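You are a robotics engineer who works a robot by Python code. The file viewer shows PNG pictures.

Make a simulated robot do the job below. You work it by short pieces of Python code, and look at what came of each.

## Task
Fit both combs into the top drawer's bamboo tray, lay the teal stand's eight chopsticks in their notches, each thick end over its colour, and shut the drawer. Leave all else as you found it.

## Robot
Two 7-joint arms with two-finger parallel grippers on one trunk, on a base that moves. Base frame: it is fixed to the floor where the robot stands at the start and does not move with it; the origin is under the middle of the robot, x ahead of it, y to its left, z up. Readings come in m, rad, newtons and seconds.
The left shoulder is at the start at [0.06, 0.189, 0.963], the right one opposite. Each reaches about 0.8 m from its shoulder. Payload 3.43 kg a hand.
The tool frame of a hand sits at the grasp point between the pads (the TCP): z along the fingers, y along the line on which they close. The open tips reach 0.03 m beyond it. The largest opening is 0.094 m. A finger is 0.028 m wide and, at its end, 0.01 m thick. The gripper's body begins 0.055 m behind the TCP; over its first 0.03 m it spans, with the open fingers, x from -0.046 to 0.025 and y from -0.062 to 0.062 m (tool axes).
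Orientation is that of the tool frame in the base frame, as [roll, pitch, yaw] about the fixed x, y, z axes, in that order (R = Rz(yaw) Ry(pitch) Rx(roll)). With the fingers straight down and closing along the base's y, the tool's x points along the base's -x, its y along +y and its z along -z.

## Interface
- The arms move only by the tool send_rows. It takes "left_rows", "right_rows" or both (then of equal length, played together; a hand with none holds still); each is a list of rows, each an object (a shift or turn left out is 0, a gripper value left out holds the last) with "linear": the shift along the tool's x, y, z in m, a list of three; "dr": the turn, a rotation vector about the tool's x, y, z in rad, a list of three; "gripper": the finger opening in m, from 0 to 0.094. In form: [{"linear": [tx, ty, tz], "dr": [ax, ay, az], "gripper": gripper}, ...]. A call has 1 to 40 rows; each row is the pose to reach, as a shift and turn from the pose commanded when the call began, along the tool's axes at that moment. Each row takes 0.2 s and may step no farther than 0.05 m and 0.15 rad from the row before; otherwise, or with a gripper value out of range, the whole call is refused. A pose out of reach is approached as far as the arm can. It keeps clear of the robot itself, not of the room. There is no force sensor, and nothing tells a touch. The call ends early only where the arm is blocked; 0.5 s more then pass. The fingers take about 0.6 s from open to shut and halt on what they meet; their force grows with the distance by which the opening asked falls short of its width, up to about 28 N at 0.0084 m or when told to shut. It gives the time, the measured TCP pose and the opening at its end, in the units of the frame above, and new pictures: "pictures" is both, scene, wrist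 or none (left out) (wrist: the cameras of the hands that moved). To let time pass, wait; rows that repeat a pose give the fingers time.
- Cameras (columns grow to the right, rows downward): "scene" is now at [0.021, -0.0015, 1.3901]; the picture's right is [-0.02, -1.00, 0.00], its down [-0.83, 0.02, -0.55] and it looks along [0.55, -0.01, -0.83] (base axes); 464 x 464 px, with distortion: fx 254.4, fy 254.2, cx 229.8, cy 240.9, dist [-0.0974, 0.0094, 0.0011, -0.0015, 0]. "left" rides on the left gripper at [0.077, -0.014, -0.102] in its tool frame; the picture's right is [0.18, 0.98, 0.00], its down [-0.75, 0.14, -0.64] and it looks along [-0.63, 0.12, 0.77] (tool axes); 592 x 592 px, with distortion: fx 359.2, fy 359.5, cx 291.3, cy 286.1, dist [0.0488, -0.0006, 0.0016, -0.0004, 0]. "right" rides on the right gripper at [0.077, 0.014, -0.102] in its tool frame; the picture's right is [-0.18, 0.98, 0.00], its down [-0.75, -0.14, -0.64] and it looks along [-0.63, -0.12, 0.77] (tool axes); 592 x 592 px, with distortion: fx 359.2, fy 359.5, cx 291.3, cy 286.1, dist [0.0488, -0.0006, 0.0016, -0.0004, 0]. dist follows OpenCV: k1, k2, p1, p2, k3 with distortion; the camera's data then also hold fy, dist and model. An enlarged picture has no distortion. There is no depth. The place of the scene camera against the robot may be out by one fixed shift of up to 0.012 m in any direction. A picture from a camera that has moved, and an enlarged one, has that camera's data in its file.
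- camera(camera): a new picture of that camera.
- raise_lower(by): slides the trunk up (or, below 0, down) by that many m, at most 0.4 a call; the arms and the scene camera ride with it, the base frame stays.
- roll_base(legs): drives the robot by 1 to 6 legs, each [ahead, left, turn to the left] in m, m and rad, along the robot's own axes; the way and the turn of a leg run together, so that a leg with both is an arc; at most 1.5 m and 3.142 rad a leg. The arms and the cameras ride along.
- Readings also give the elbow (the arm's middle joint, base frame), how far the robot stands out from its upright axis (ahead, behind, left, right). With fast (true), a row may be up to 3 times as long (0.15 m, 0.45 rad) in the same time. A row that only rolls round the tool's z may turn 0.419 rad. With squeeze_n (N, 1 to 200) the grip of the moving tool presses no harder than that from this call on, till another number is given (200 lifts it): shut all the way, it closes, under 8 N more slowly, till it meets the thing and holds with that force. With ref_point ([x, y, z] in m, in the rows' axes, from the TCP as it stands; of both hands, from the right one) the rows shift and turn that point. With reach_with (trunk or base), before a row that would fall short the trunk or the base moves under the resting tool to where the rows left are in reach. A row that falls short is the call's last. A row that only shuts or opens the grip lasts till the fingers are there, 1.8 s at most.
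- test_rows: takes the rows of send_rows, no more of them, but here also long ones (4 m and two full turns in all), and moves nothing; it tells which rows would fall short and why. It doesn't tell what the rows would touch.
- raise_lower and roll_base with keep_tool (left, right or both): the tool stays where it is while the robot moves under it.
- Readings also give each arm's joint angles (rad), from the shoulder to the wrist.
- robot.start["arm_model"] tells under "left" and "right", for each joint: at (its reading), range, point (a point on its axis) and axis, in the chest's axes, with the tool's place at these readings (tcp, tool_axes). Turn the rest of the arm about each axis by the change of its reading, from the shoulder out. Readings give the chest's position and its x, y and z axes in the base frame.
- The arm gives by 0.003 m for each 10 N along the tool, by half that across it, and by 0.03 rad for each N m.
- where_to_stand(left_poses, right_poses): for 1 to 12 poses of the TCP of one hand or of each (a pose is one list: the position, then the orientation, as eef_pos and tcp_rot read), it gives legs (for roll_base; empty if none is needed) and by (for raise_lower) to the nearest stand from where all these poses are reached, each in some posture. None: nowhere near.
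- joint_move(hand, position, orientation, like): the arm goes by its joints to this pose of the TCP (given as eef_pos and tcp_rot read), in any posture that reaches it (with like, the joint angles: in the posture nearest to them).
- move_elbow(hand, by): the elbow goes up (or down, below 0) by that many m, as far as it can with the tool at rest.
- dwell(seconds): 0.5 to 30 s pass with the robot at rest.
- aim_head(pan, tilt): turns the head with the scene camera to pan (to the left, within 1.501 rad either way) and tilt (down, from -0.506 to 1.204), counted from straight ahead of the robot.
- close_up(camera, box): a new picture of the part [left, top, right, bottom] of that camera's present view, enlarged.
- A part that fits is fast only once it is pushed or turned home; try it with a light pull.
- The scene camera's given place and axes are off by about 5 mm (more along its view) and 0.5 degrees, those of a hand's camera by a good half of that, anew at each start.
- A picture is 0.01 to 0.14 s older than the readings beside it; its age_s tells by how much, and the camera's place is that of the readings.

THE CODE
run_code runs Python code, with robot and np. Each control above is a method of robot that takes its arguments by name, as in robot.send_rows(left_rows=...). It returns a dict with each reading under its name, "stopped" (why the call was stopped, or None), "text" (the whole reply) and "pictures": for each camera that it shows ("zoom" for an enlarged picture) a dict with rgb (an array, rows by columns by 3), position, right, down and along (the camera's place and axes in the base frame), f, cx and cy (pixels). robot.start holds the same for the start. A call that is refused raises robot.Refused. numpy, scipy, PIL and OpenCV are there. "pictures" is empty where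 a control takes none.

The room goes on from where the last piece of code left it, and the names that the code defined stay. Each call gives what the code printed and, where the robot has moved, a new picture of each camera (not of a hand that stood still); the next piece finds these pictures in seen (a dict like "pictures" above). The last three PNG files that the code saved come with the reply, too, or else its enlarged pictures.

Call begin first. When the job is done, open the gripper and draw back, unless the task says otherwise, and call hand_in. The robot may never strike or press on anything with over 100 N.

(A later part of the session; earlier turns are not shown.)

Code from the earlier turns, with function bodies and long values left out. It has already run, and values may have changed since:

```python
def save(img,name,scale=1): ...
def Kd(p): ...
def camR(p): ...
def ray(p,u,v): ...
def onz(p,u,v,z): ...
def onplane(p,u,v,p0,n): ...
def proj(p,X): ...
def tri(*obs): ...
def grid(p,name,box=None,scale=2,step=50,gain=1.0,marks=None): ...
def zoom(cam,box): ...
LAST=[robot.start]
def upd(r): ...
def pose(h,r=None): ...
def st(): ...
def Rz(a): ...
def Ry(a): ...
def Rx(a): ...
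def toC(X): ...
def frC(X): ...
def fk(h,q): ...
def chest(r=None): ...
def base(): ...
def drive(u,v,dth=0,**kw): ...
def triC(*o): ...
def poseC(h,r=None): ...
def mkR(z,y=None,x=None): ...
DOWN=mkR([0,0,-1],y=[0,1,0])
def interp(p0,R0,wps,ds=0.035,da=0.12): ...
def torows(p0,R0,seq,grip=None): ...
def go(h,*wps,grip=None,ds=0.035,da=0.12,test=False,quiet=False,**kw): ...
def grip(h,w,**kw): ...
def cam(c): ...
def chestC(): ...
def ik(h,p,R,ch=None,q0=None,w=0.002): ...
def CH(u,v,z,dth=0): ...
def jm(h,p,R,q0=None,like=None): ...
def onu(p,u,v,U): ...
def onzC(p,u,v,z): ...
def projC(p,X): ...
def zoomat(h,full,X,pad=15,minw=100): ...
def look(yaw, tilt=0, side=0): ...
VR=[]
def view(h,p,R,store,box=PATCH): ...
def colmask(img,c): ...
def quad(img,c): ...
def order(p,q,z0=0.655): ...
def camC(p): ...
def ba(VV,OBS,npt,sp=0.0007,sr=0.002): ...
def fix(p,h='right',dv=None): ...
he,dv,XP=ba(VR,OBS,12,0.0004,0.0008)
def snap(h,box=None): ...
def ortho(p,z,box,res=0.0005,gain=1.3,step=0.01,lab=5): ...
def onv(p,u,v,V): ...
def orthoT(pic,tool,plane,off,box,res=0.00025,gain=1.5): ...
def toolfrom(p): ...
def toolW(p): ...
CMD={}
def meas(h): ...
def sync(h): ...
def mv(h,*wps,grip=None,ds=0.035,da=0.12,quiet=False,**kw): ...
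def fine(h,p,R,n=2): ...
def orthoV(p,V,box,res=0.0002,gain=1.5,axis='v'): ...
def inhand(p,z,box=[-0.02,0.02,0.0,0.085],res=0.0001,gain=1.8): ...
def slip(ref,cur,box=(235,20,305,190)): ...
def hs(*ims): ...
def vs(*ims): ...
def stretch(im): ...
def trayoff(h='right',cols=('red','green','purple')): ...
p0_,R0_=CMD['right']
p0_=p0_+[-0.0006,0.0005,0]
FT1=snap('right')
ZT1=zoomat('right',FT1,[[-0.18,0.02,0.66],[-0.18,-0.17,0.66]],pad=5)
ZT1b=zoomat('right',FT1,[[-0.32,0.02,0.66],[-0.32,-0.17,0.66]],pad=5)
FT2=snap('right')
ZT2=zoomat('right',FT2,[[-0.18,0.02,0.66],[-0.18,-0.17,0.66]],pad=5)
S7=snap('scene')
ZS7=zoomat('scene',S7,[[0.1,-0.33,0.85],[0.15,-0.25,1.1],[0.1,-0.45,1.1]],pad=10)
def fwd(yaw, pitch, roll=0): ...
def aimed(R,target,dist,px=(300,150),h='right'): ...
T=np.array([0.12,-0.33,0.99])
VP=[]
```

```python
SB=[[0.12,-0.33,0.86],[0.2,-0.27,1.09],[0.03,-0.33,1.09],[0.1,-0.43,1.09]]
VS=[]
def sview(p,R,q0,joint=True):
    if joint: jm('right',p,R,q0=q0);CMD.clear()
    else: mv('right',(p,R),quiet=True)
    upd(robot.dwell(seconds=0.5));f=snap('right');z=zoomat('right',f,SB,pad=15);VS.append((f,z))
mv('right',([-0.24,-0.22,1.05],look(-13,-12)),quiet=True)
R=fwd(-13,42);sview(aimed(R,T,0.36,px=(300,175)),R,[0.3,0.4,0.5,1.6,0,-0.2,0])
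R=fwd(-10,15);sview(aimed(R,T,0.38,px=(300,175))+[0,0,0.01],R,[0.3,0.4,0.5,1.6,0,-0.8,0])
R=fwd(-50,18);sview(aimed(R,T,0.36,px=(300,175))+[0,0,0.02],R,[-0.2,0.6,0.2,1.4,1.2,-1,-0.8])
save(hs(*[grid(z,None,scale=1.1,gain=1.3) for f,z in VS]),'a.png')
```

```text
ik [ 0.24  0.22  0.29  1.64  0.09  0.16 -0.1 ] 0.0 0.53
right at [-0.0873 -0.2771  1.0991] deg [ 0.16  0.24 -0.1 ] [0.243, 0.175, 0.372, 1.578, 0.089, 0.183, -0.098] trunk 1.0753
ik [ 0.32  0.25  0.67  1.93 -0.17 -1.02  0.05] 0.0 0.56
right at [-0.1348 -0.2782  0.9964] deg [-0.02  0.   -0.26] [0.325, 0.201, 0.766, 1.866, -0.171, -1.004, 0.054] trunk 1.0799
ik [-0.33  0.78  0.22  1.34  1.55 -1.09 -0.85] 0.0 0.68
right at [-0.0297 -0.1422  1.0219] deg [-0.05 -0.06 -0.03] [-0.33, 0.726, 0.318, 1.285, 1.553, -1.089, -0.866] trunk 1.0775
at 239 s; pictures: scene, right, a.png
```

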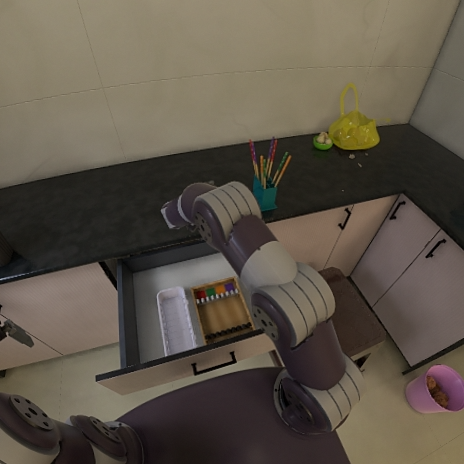

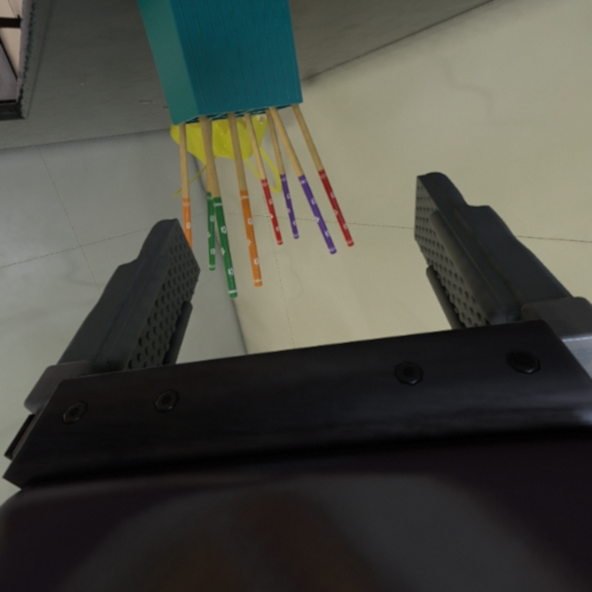

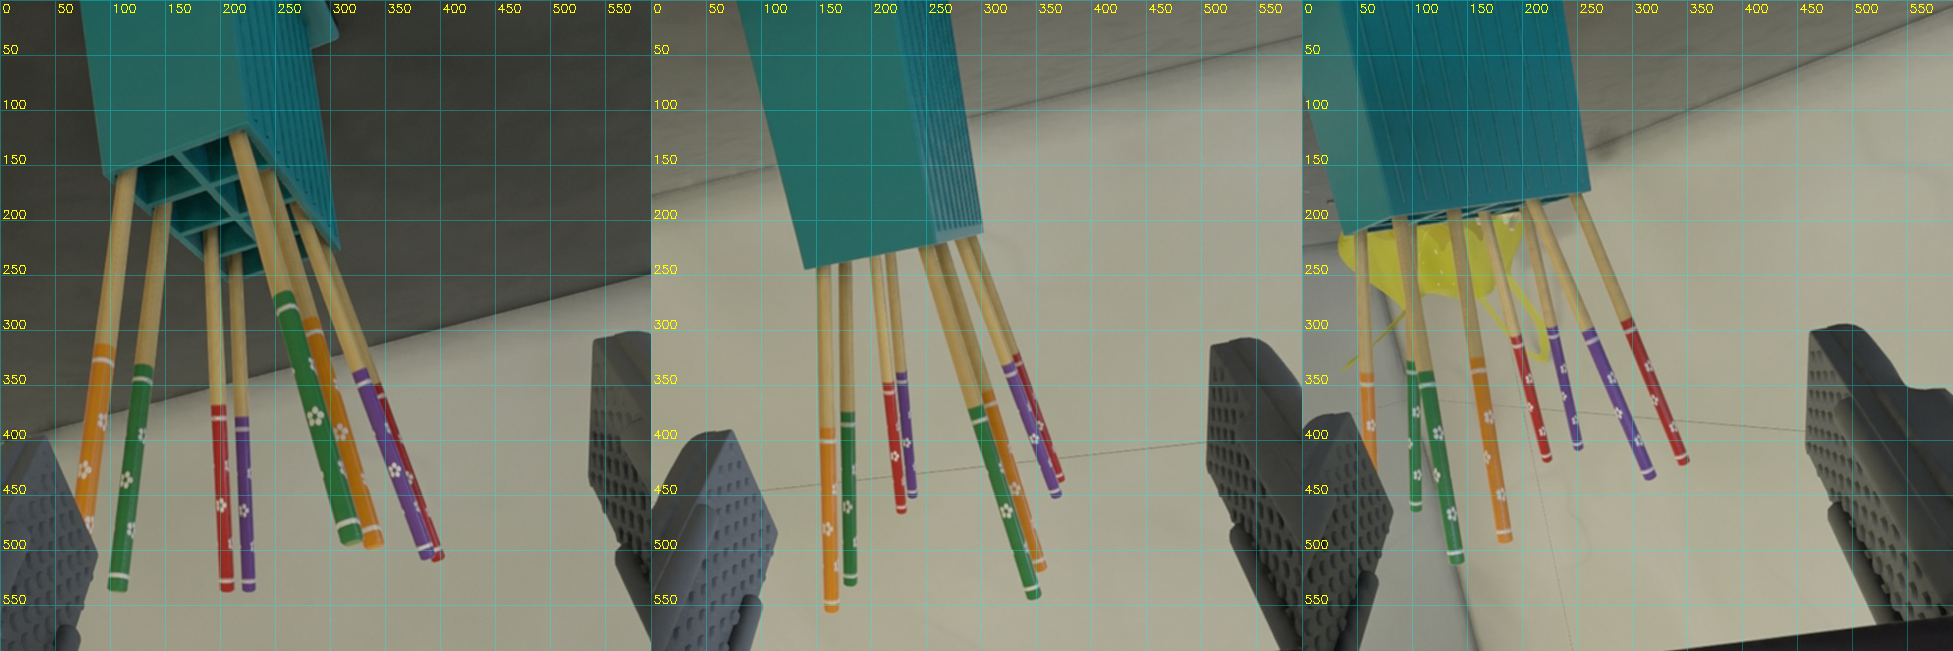

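```python
D={'OR':[[(104,344),None],[(828,428),(831,611)],[(1367,373),None]],
'GR':[[(143,364),(118,591)],[(848,411),(850,586)],[(1413,361),(1415,512)]],
'RR':[[(219,405),(227,591)],[(888,382),(901,514)],[(1516,336),(1547,462)]],
'PR':[[(242,417),(248,591)],[(901,372),(912,498)],[(1552,325),(1578,450)]],
'GL':[[(285,292),(351,543)],[(976,406),(1034,599)],[(1426,371),(1457,564)]],
'OL':[[(311,318),(374,547)],[(989,391),(1040,571)],[(1477,357),(1505,543)]],
'PL':[[(361,370),(428,559)],[(1009,365),(1057,497)],[(1589,328),(1650,479)]],
'RL':[[(379,384),(438,560)],[(1016,353),(1060,482)],[(1627,318),(1684,464)]]}
def px(i,xy): return ((xy[0]-651*i+0.5)/1.1-0.5,(xy[1]+0.5)/1.1-0.5)
ST={}
for k,v in D.items():
    b,eb=triC(*[(VS[i][1],*px(i,v[i][0])) for i in range(3)])
    ob=[(VS[i][1],*px(i,v[i][1])) for i in range(3) if v[i][1]]
    if k=='OR': ob.append((ZS7,350,187))
    t,et=triC(*ob);d=t-b;L=np.linalg.norm(d);ST[k]=(b,t)
    print(k,b,t,'L',round(L,4),'dir',d/L,np.round(eb*1000,1),np.round(et*1000,1))
print('rim near L',triC((VS[0][1],*px(0,(247,122))),(VS[1][1],*px(1,(930,243))),(VS[2][1],*px(2,(1397,215)))))
print('rim near R',triC((VS[0][1],*px(0,(103,175))),(VS[1][1],*px(1,(805,269))),(VS[2][1],*px(2,(1344,235)))))
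print('rim far L',triC((VS[0][1],*px(0,(341,248))),(VS[1][1],*px(1,(983,232))),(VS[2][1],*px(2,(1591,191)))))
S8=snap('scene');ZS8=zoomat('scene',S8,SB,pad=8);grid(ZS8,'a.png',scale=2,gain=1.4)
```

```text
OR [ 0.0233 -0.3757  1.0089] [ 0.0058 -0.3918  1.0845] L 0.0792 dir [-0.2214 -0.2027  0.9539] [0.7 0.4 1. ] [3.2 3.2]
GR [ 0.0482 -0.3765  1.0087] [ 0.034  -0.3901  1.0866] L 0.0804 dir [-0.1777 -0.1696  0.9693] [0.4 0.6 1. ] [0.7 0.8 0.6]
RR [ 0.1112 -0.3785  1.0096] [ 0.1244 -0.3929  1.0869] L 0.0798 dir [ 0.1649 -0.1809  0.9696] [0.6 0.6 0.6] [0.7 0.7 0.4]
PR [ 0.1366 -0.3795  1.0093] [ 0.1493 -0.3938  1.0868] L 0.0799 dir [ 0.1581 -0.1792  0.971 ] [0.5 0.5 0.1] [0.5 0.6 0.5]
GL [ 0.0252 -0.3135  1.0081] [ 0.0118 -0.3002  1.0864] L 0.0805 dir [-0.1661  0.1647  0.9723] [0.6 0.6 0.7] [0.2 0.5 0.4]
OL [ 0.0497 -0.3136  1.0081] [ 0.0365 -0.3007  1.0863] L 0.0803 dir [-0.1633  0.1604  0.9735] [0.3 0.2 0.4] [0.4 0.7 0.6]
PL [ 0.1126 -0.3156  1.0091] [ 0.1267 -0.303   1.0865] L 0.0797 dir [0.1766 0.158  0.9715] [0.3 0.7 0.5] [0.6 0.7 0.4]
RL [ 0.1372 -0.3154  1.0087] [ 0.1517 -0.3037  1.0865] L 0.0799 dir [0.1821 0.1462 0.9723] [1.  0.7 0.3] [0.5 0.5 0.3]
rim near L (array([ 0.0327, -0.3212,  0.9491]), array([0.0012, 0.0012, 0.0011]))
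rim near R (array([ 0.0297, -0.3718,  0.9498]), array([0.0004, 0.0006, 0.0004]))
rim far L (array([ 0.1316, -0.3218,  0.9497]), array([0.0008, 0.001 , 0.0007]))
at 239 s; pictures: a.png
```

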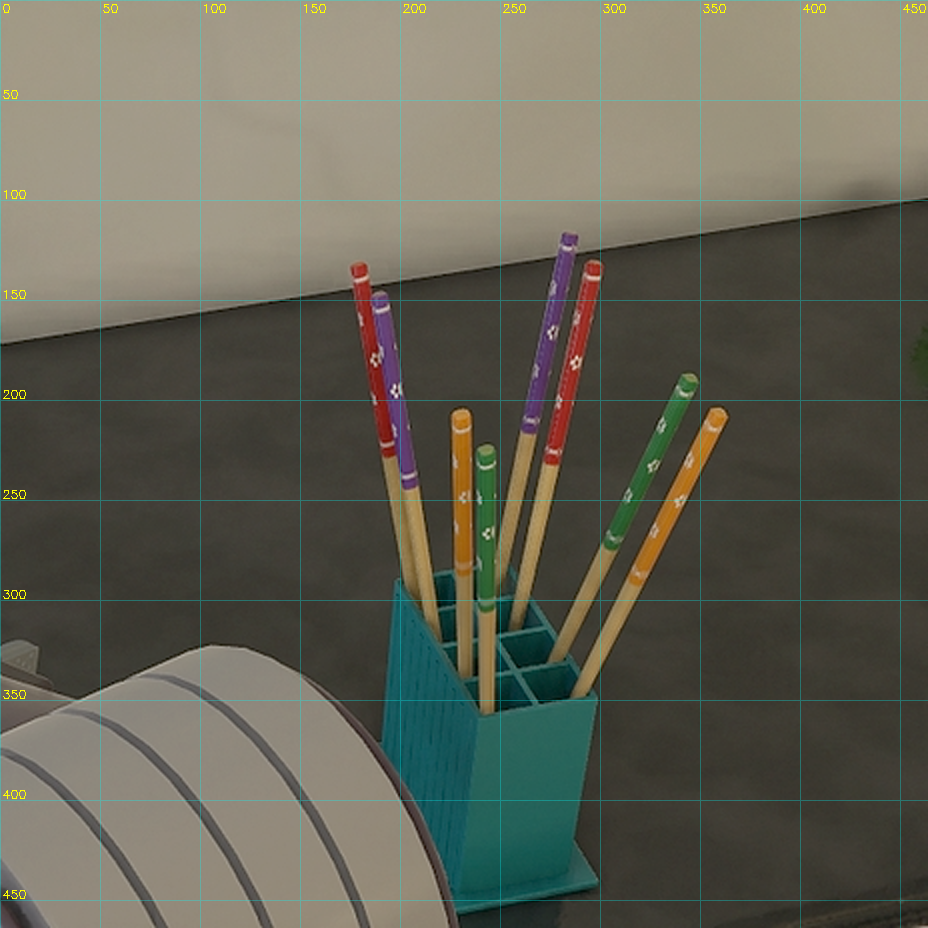

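```python
b,t=ST['OR'];ST['OR']=(b,b+0.08*np.array([-0.176,-0.168,0.97]))
SG=0.10;ZG=0.023
def grasp(k,yaw=-12):
    b,t=ST[k];d=(t-b)/np.linalg.norm(t-b);G=b-d*(SG-0.08)
    a=np.array([np.cos(np.radians(yaw)),np.sin(np.radians(yaw)),0]);a-=d*(a@d)
    R=mkR(a,x=-d);return G-ZG*R[:,2],R,d,G
for zc in [1.0,1.075]:
    ch=CH(-0.6705,0.0415,zc);print('trunk',zc)
    for k in ST:
        p,R,d,G=grasp(k);o=[]
        for pp in [p-0.06*R[:,2],p,p+0.13*d]:
            q,e,m=ik('right',pp,R,ch,q0=[0.3,0.4,0.5,1.6,0,-0.8,0]);o.append('%s e%.3f m%.2f'%(np.round(q[[0,1,4,5,6]],2),e,m))
        print(k,*o)
    for v in [-0.1425,-0.0095]:
        for zz in [0.682,0.80]: print(v,zz,np.round(ik('right',[-0.2315,v,zz],DOWN,ch,q0=[0,0.7,0.5,1.4,0,0.4,0])[0],2))
```

```text
trunk 1.0
OR [ 0.41  0.53 -0.18 -1.23  0.29] e0.000 m0.78 [ 0.39  0.69 -0.17 -1.06  0.31] e0.000 m0.94 [ 0.45  0.44 -0.29 -0.83  0.43] e0.000 m0.76
GR [ 0.39  0.59 -0.16 -1.17  0.29] e0.000 m0.84 [ 0.37  0.77 -0.16 -0.99  0.31] e0.000 m0.90 [ 0.43  0.53 -0.28 -0.78  0.43] e0.000 m0.80
RR [ 0.38  0.64 -0.41 -0.52  0.47] e0.000 m0.77 [ 0.36  0.91 -0.51 -0.37  0.59] e0.000 m0.63 [ 0.38  1.09 -2.25 -0.26  2.37] e0.000 m0.32
PR [ 0.36  0.74 -0.41 -0.46  0.49] e0.000 m0.72 [ 0.34  1.06 -0.61 -0.28  0.7 ] e0.000 m0.53 [ 0.37  1.13 -2.55 -0.27  2.69] e0.017 m0.31
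GL [ 0.31  0.53 -0.13 -1.36 -0.08] e0.000 m0.65 [ 0.3   0.67 -0.12 -1.18 -0.06] e0.000 m0.83 [ 0.26  0.36 -0.09 -0.97 -0.06] e0.000 m0.67
OL [ 0.29  0.59 -0.11 -1.29 -0.08] e0.000 m0.72 [ 0.28  0.75 -0.11 -1.11 -0.06] e0.000 m0.90 [ 0.25  0.44 -0.08 -0.91 -0.07] e0.000 m0.75
PL [ 0.23  0.58  0.01 -0.64 -0.2 ] e0.000 m0.85 [ 0.23  0.83  0.01 -0.48 -0.21] e0.000 m0.73 [ 0.18  0.84  0.43 -0.13 -0.62] e0.000 m0.49
RL [ 0.22  0.67  0.03 -0.56 -0.21] e0.000 m0.80 [ 0.22  0.94  0.04 -0.38 -0.22] e0.000 m0.66 [ 0.18  1.08  1.93 -0.06 -2.11] e0.000 m0.27
-0.1425 0.682 [-0.01  0.69  0.6   1.53 -0.    0.32  0.01]
-0.1425 0.8 [-0.01  0.4   0.5   1.68 -0.    0.55  0.01]
-0.0095 0.682 [-0.35  0.75  0.55  1.45  0.    0.38  0.35]
-0.0095 0.8 [-0.35  0.48  0.46  1.59  0.    0.61  0.35]
trunk 1.075
OR [ 0.41  0.72 -0.18 -1.35  0.27] e0.000 m0.65 [ 0.39  0.87 -0.16 -1.17  0.29] e0.000 m0.84 [ 0.45  0.55 -0.26 -1.    0.38] e0.000 m0.86
GR [ 0.39  0.78 -0.16 -1.29  0.27] e0.000 m0.72 [ 0.37  0.95 -0.15 -1.09  0.29] e0.000 m0.91 [ 0.43  0.63 -0.24 -0.94  0.38] e0.000 m0.88
RR [ 0.38  0.76 -0.33 -0.66  0.37] e0.000 m0.85 [ 0.36  1.03 -0.39 -0.48  0.46] e0.000 m0.70 [ 0.38  1.08 -1.16 -0.22  1.26] e0.000 m0.38
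PR [ 0.36  0.85 -0.32 -0.59  0.38] e0.000 m0.79 [ 0.34  1.17 -0.44 -0.39  0.52] e0.000 m0.60 [ 0.37  1.31 -2.06 -0.21  2.18] e0.000 m0.28
GL [ 0.31  0.74 -0.13 -1.47 -0.09] e0.000 m0.54 [ 0.3   0.86 -0.12 -1.28 -0.08] e0.000 m0.72 [ 0.26  0.48 -0.08 -1.15 -0.08] e0.000 m0.80
OL [ 0.29  0.79 -0.11 -1.4  -0.09] e0.000 m0.61 [ 0.28  0.93 -0.1  -1.21 -0.07] e0.000 m0.80 [ 0.25  0.56 -0.07 -1.08 -0.08] e0.000 m0.87
PL [ 0.23  0.72  0.01 -0.78 -0.2 ] e0.000 m0.91 [ 0.23  0.96  0.01 -0.61 -0.2 ] e0.000 m0.78 [ 0.18  0.85  0.17 -0.31 -0.35] e0.000 m0.63
RL [ 0.22  0.8   0.03 -0.7  -0.21] e0.000 m0.86 [ 0.22  1.07  0.03 -0.5  -0.21] e0.000 m0.70 [ 0.18  1.01  0.31 -0.19 -0.48] e0.000 m0.53
-0.1425 0.682 [-0.01  0.92  0.62  1.38 -0.    0.23  0.01]
-0.1425 0.8 [-0.01  0.57  0.58  1.6  -0.    0.39  0.01]
-0.0095 0.682 [-0.35  0.97  0.57  1.3   0.    0.3   0.35]
-0.0095 0.8 [-0.35  0.64  0.53  1.52  0.    0.45  0.35]
at 239 s; pictures: none, as the robot has not moved
```

```python
def chk(h,*wps,ch=None):
    if h not in CMD: sync(h)
    q=np.array(LAST[0][h+'_joint angles']);mx=0;me=0;mm=9
    for p,R in interp(*CMD[h],wps,0.035,0.12):
        q2,e,m=ik(h,p,R,ch,q0=q);mx=max(mx,np.abs(q2-q)[[0,4,5,6]].max());me=max(me,e);mm=min(mm,m);q=q2
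    print('max step',round(mx,2),'err',round(me,4),'margin',round(mm,2),np.round(q,2));return mx,me
def planeW(u,z,pitch,psi=-12):
    c,Rc=chestC();sh=c+Rc@np.array([0.059,-0.189,0]);return np.array([u,sh[1]+(u-sh[0])*np.tan(np.radians(psi)),z]),fwd(psi,pitch)
W1=planeW(-0.12,1.08,0);W2=planeW(-0.22,0.90,90)
k='GL';p,R,d,G=grasp(k);pre=p-0.05*R[:,2]
chk('right',([-0.12,-0.24,1.02],fwd(-12,0)),(pre,R))
mv('right',([-0.12,-0.24,1.02],fwd(-12,0)),(pre,R),grip=0.022)
f=fine('right',pre,R)
z=snap('right',[150,0,450,300+50])
def stickmarks(z,k):
    b,t=ST[k];d=(t-b)/np.linalg.norm(t-b);return projC(z,[b+d*s for s in [-0.06,-0.04,-0.02,0,0.02,0.04,0.08]])
grid(z,'a.png',scale=1.6,gain=1.2,marks=stickmarks(z,k))
```

```text
max step 0.22 err 0.0001 margin 0.58 [ 0.31  0.74  0.73  1.34 -0.12 -1.43 -0.09]
right at [-0.0392 -0.3059  0.9735] err [ 2.7 -2.2 -0.9] deg [0.18 0.21 0.08] w 0.0218 q [ 0.31  0.77  0.68  1.37 -0.13 -1.44 -0.09] trunk 1.081
fine err [0.8 0.9 0.9] [ 0.06 -0.23 -0.07]
at 244 s; pictures: scene, right, a.png
```

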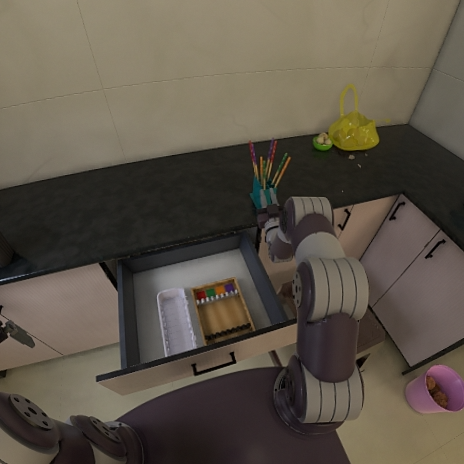

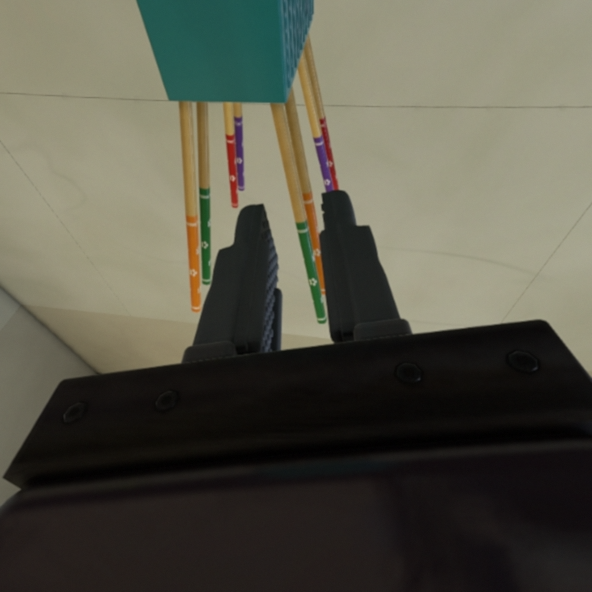

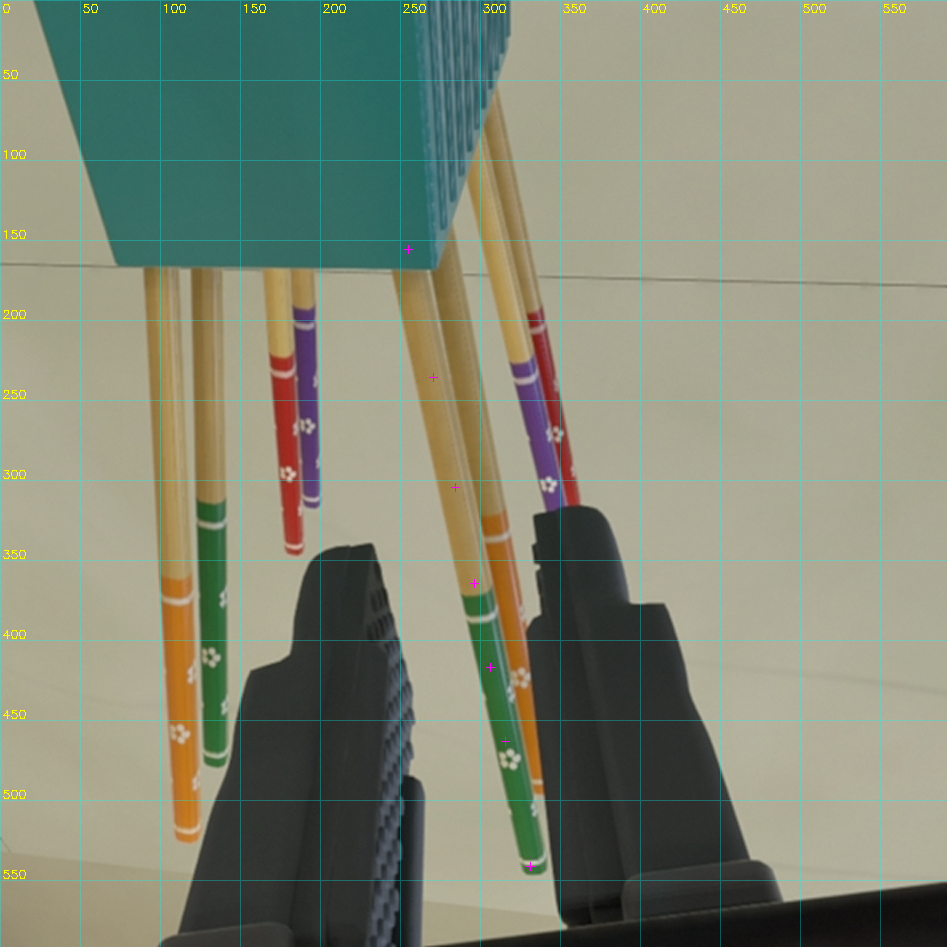

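```python
mv('right',(p,R),ds=0.012)
f=fine('right',p,R,n=1)
z0=snap('right',[150,0,450,350])
grip('right',0,squeeze_n=20)
z1=snap('right',[150,0,450,350]);S_=snap('scene');zs=zoomat('scene',S_,SB,pad=8)
save(hs(grid(z0,None,scale=1.1,gain=1.2,marks=stickmarks(z0,k)),grid(z1,None,scale=1.1,gain=1.2,marks=stickmarks(z1,k)),grid(zs,None,scale=1.4,step=0,gain=1.3)),'a.png')
```

```text
right at [ 0.0063 -0.3127  0.9846] err [-0.  -0.1  0.4] deg [ 0.04 -0.27 -0.07] w 0.0218 q [ 0.29  0.87  0.58  1.22 -0.12 -1.3  -0.08] trunk 1.081
fine err [-1.   1.1  0. ] [0.15 0.21 0.07]
width 0.0052
at 246 s; pictures: scene, right, a.png
```

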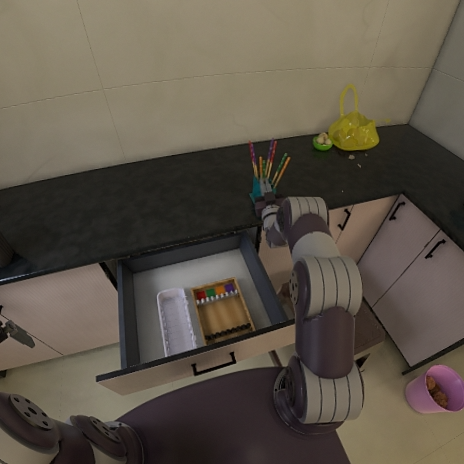

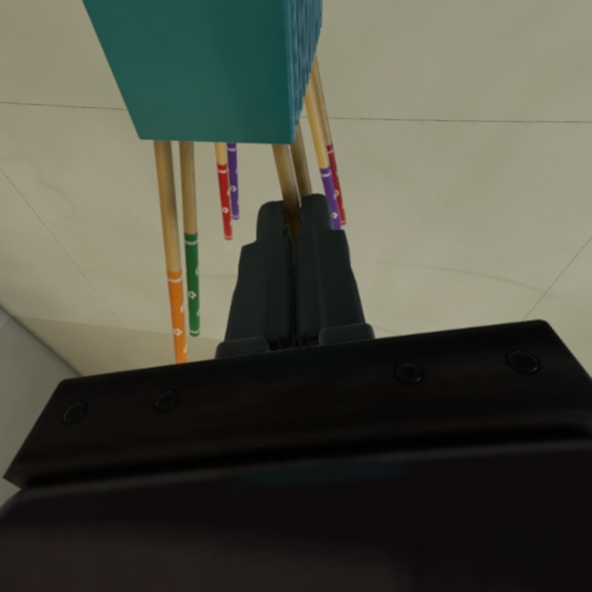

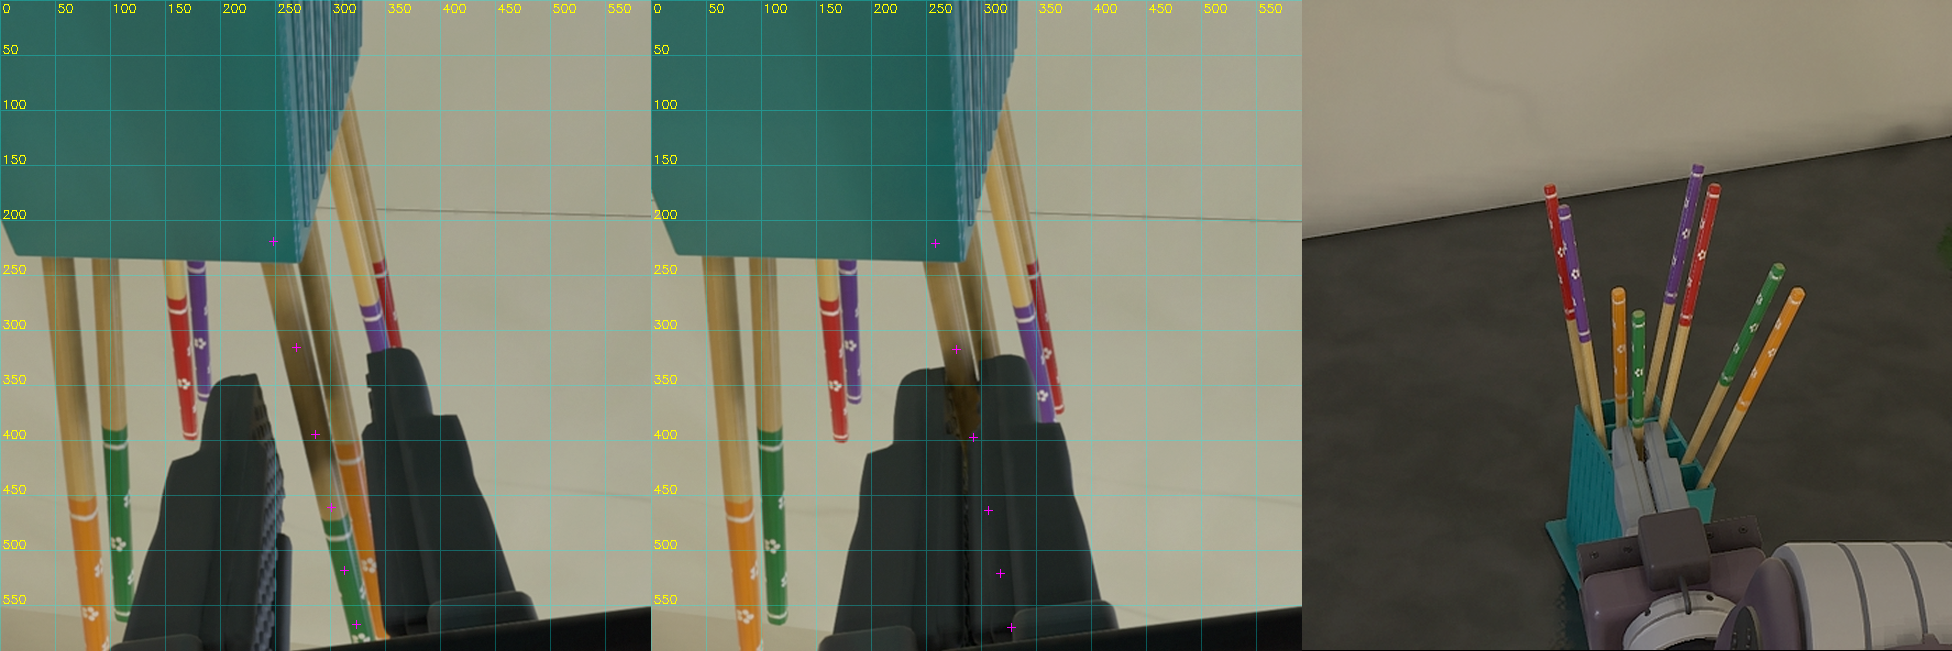

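```python
inw=np.array([0.001,-0.001,0])
mv('right',(p+0.03*d+inw,R),ds=0.008,quiet=True)
mv('right',(p+0.135*d+inw,R),ds=0.018)
z1=snap('right',[150,0,450,350]);S_=snap('scene');zs=zoomat('scene',S_,SB+[[0,-0.3,1.22]],pad=8)
save(hs(grid(z1,None,scale=1.3,gain=1.2),grid(zs,None,scale=1.6,step=0,gain=1.3)),'a.png')
chk('right',W1,W2,([-0.2315,-0.0665,0.80],DOWN))
```

```text
right at [-0.0151 -0.2905  1.1153] err [ 0.   0.9 -0.2] deg [-0.22  0.45 -0.01] w 0.0054 q [ 0.26  0.46  0.57  1.49 -0.08 -1.14 -0.09] trunk 1.081
max step 0.14 err 0.0002 margin 0.36 [-0.22  0.78  0.25  1.77 -0.    0.35  0.21]
at 249 s; pictures: scene, right, a.png
```

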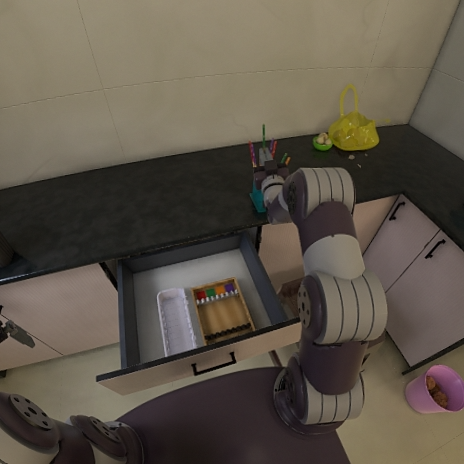

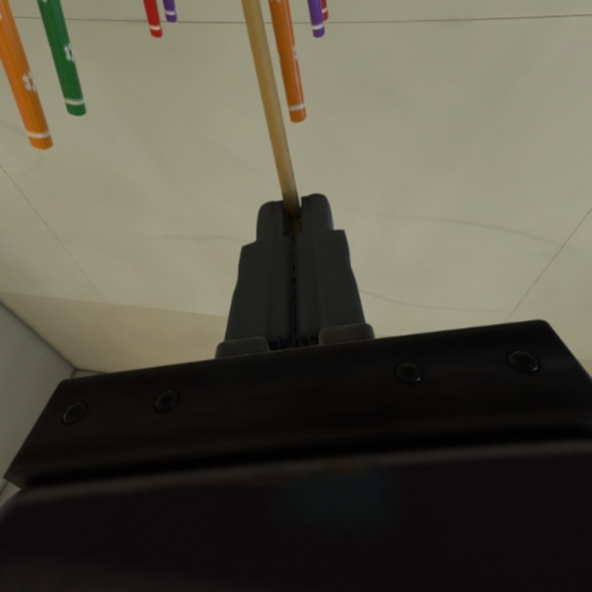

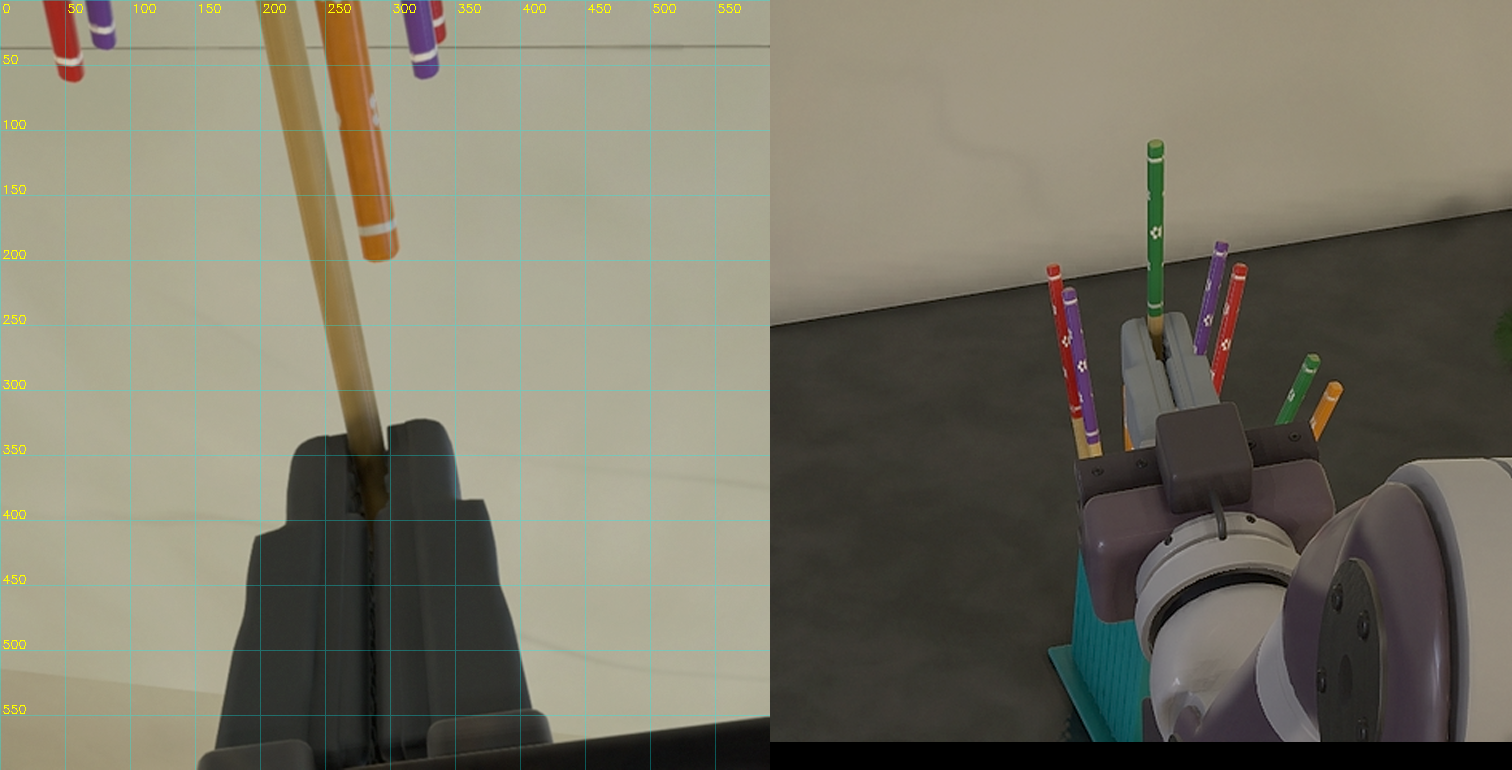

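```python
NV=[-0.0095-0.019*i for i in range(8)]
RP=look(-0.35)
def placepose(i,dz=0): return np.array([-0.2315,NV[i]+0.0003-0.0005,0.6575+ZG+dz])
pc=CMD['right'][0]
mv('right',(pc+[-0.05,0.01,0],R),W1,W2,(placepose(3,0.06),RP),ds=0.03,da=0.1)
RL_=look(-90,-18);pL=np.array([-0.25,0.17,0.85])
print(ik('left',pL,RL_))
chk('left',([-0.33,0.33,0.95],look(0)),([-0.27,0.24,0.90],look(-90,0)),(pL,RL_))
```

```text
right at [-0.2353 -0.0646  0.7425] err [-3.8  2.1  2. ] deg [-0.23  0.51 -0.07] w 0.005 q [-0.22  0.97  0.24  1.71 -0.01  0.24  0.24] trunk 1.0894
(array([ 0.0168,  0.3369,  0.8112,  1.5402,  0.6338,  0.5483, -2.145 ]), np.float64(5.074534751099567e-05), np.float64(0.4116072699442348))
max step 0.26 err 0.0002 margin 0.25 [ 0.02  0.56  0.4   1.82  0.74  0.47 -2.27]
at 255 s; pictures: scene, right
```

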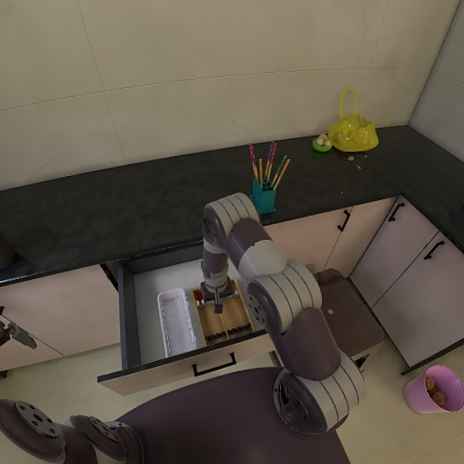

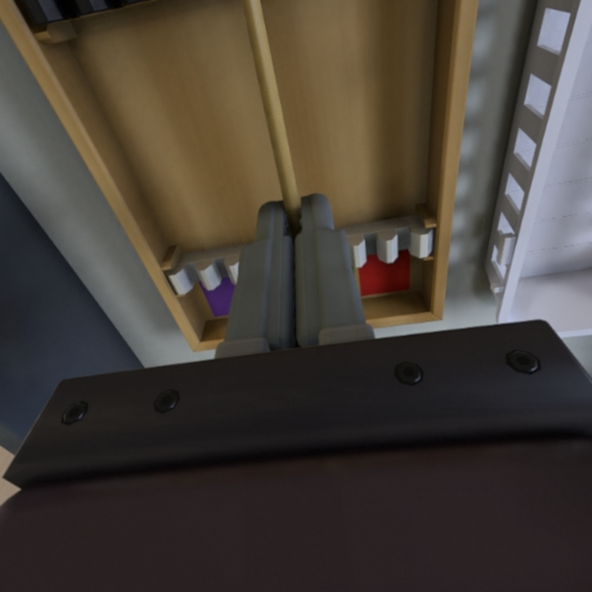

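```python
CMD.pop('left',None)
mv('left',([-0.33,0.33,0.98],look(0)),([-0.27,0.24,0.90],look(-90,0)),(pL,RL_))
f=fine('right',placepose(3,0.025),RP)
FL=snap('left');ZL=zoomat('left',FL,[[-0.11,-0.07,0.66],[-0.39,-0.07,0.66]],pad=5)
pt,Rt,_=meas('right')
mk=projC(ZL,[pt+Rt@np.array([x,0,ZG]) for x in [-0.10,-0.02,0.14]]+[pt+Rt@np.array([x,0.013,0.03]) for x in [-0.014,0.014]]+list(XP))
grid(ZL,'a.png',scale=2,gain=1.3,marks=mk)
```

```text
left at [-0.2468  0.1685  0.8496] err [ 3.2 -1.5 -0.4] deg [ 0.37  0.06 -0.16] w 0.0939 q [ 0.01  0.39  0.7   1.62  0.66  0.52 -2.16] trunk 1.0892
fine err [ 0.3 -0.5  0.4] [ 0.09 -0.11 -0.08]
at 262 s; pictures: scene, right, left, a.png
```

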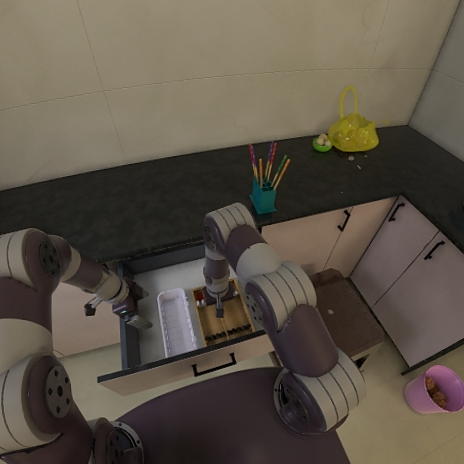

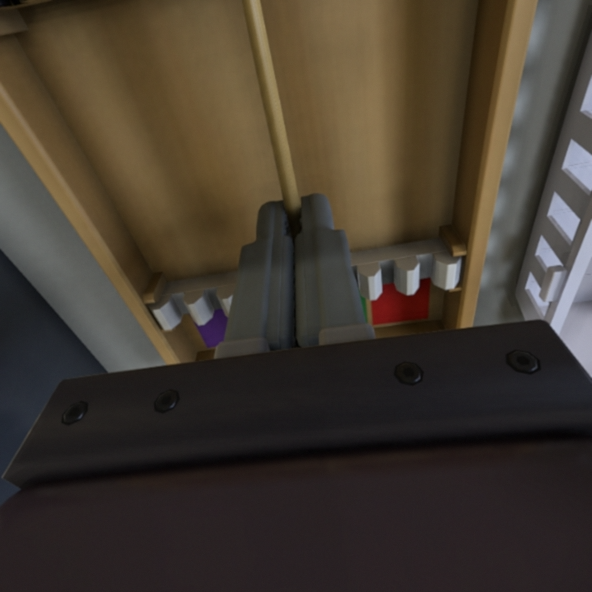

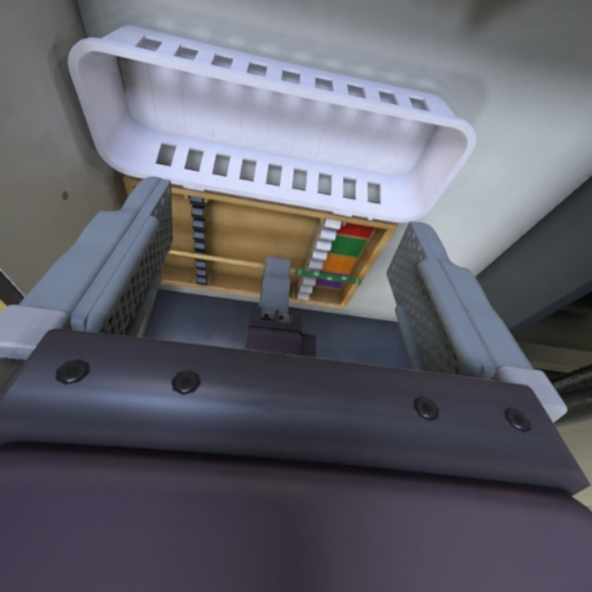

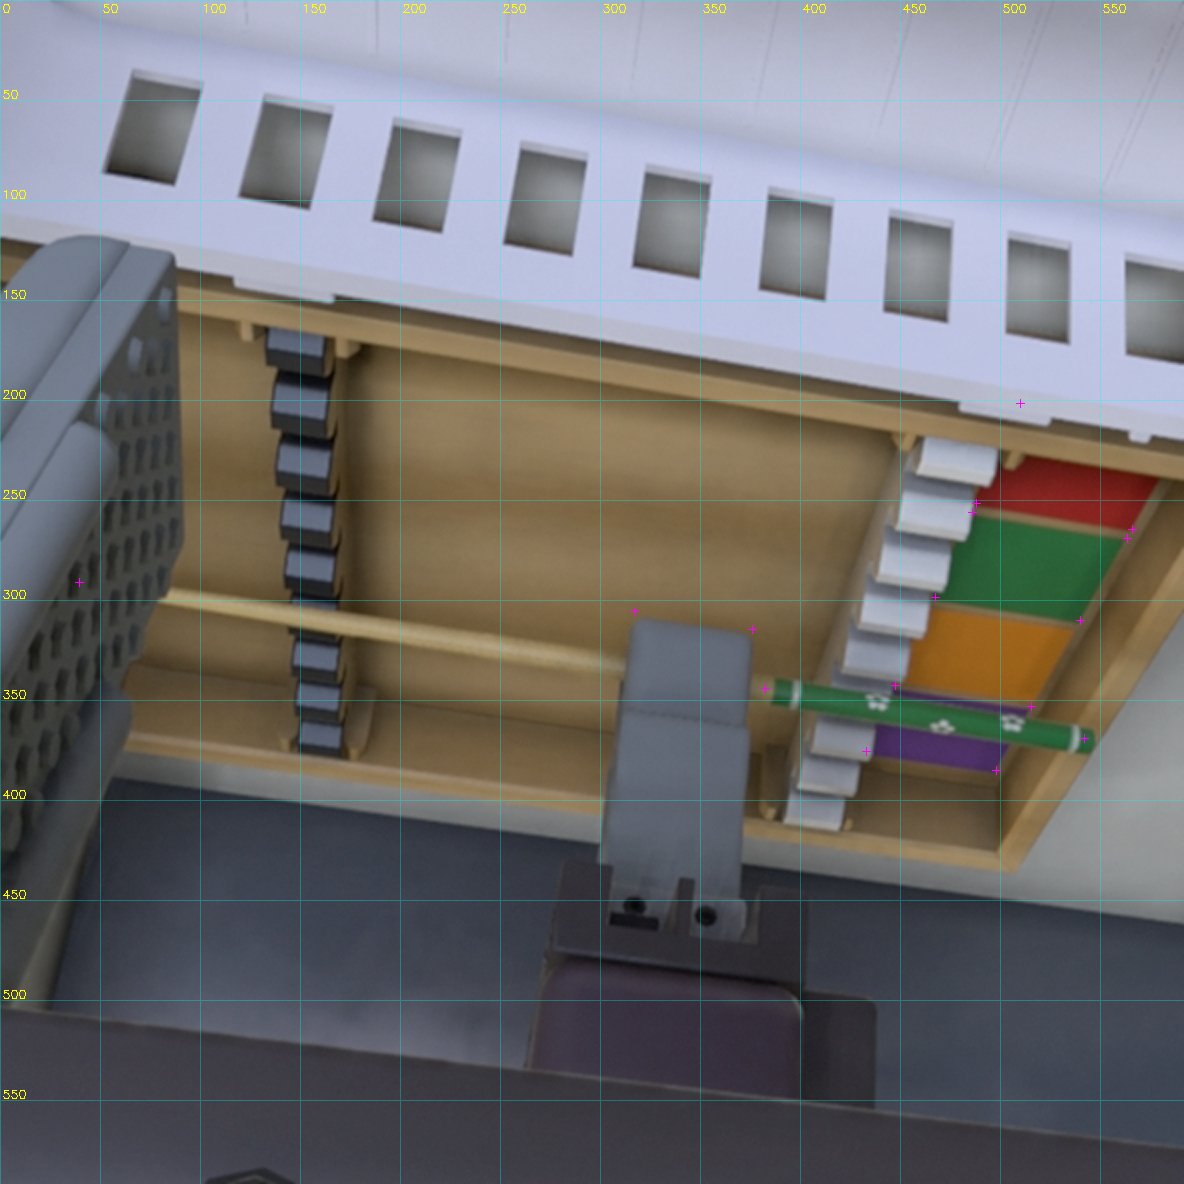

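```python
RL_=look(-90,-28);pL=np.array([-0.268,0.155,0.86])
mv('left',(pL,RL_))
def side(i,name=None,res=0.00022):
    FL=snap('left');ZL=zoomat('left',FL,[[-0.115,NV[i],0.67],[-0.385,NV[i],0.67]],pad=3)
    im=orthoV(ZL,NV[i],[-0.39,-0.115,0.63,0.72],res=res,gain=1.3)
    if name: save(im,name)
    return im,ZL
a,ZL=side(3);save(vs(a,grid(ZL,None,scale=1.5,step=0,gain=1.3)),'a.png')
```

```text
left at [-0.2645  0.1548  0.8589] err [ 3.5 -0.2 -1.1] deg [-0.11 -0.17 -0.01] w 0.0939 q [ 0.06  0.31  0.82  1.62  0.91  0.64 -2.44] trunk 1.0892
at 262 s; pictures: scene, left, a.png
```

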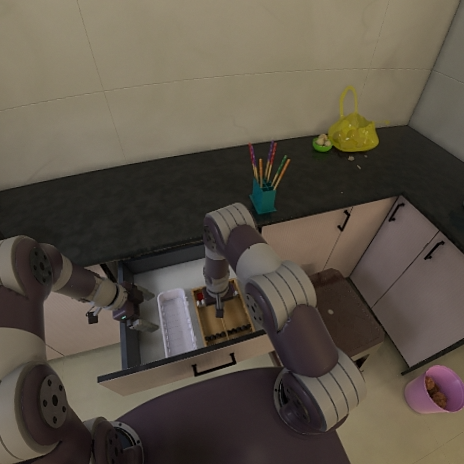

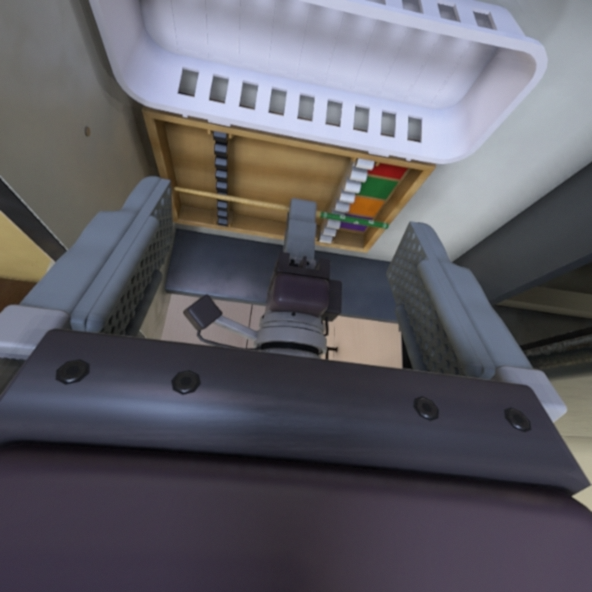

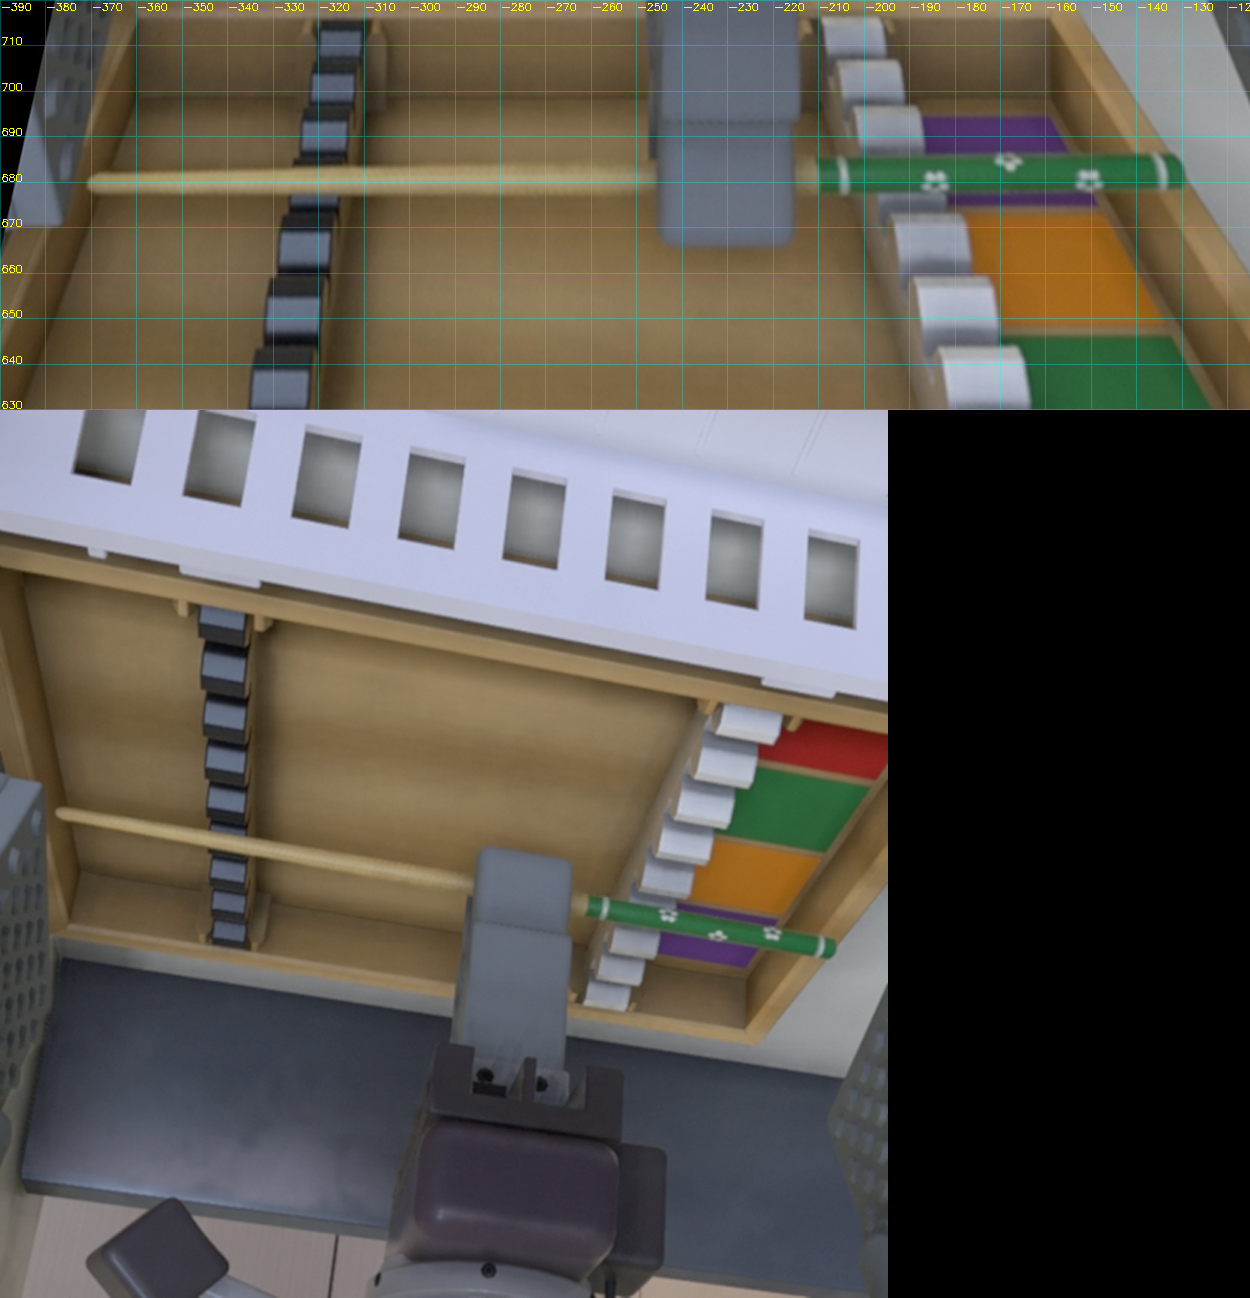

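```python
def placepose(i,dz=0): return np.array([-0.2325,NV[i],0.6575+ZG+dz])
mv('right',(placepose(3,0.013),RP),ds=0.005)
def lateral(i,name=None):
    f=snap('right');z=snap('right',[110,0,500,390]);pt,Rt=toolfrom(z)
    a=ortho(z,0.665,[-0.20,-0.165,-0.17,0.02],res=0.00015)
    b=orthoT(z,toolW(z),'z',ZG,[-0.015,0.015,0.0,0.08],0.0002,1.3)
    print('tool',pt,'yaw',np.degrees(np.arctan2(-Rt[1,0],-Rt[0,0])).round(2))
    return a,b
a,b=lateral(3);c,_=side(3)
S_=snap('scene');zs=zoomat('scene',S_,[[-0.11,0.02,0.66],[-0.39,-0.17,0.66],[-0.11,-0.17,0.66],[-0.39,0.02,0.66]],pad=2,minw=70)
save(vs(a,c,hs(b,grid(zs,None,scale=1.5,step=0,gain=1.4))),'a.png')
```

```text
right at [-0.2327 -0.0674  0.6935] err [-0.2 -0.9 -0. ] deg [ 0.04 -0.03 -0.1 ] w 0.005 q [-0.22  1.1   0.26  1.6   0.    0.18  0.21] trunk 1.0892
tool [-0.2326 -0.0674  0.6933] yaw -0.44
at 263 s; pictures: scene, right, a.png
```

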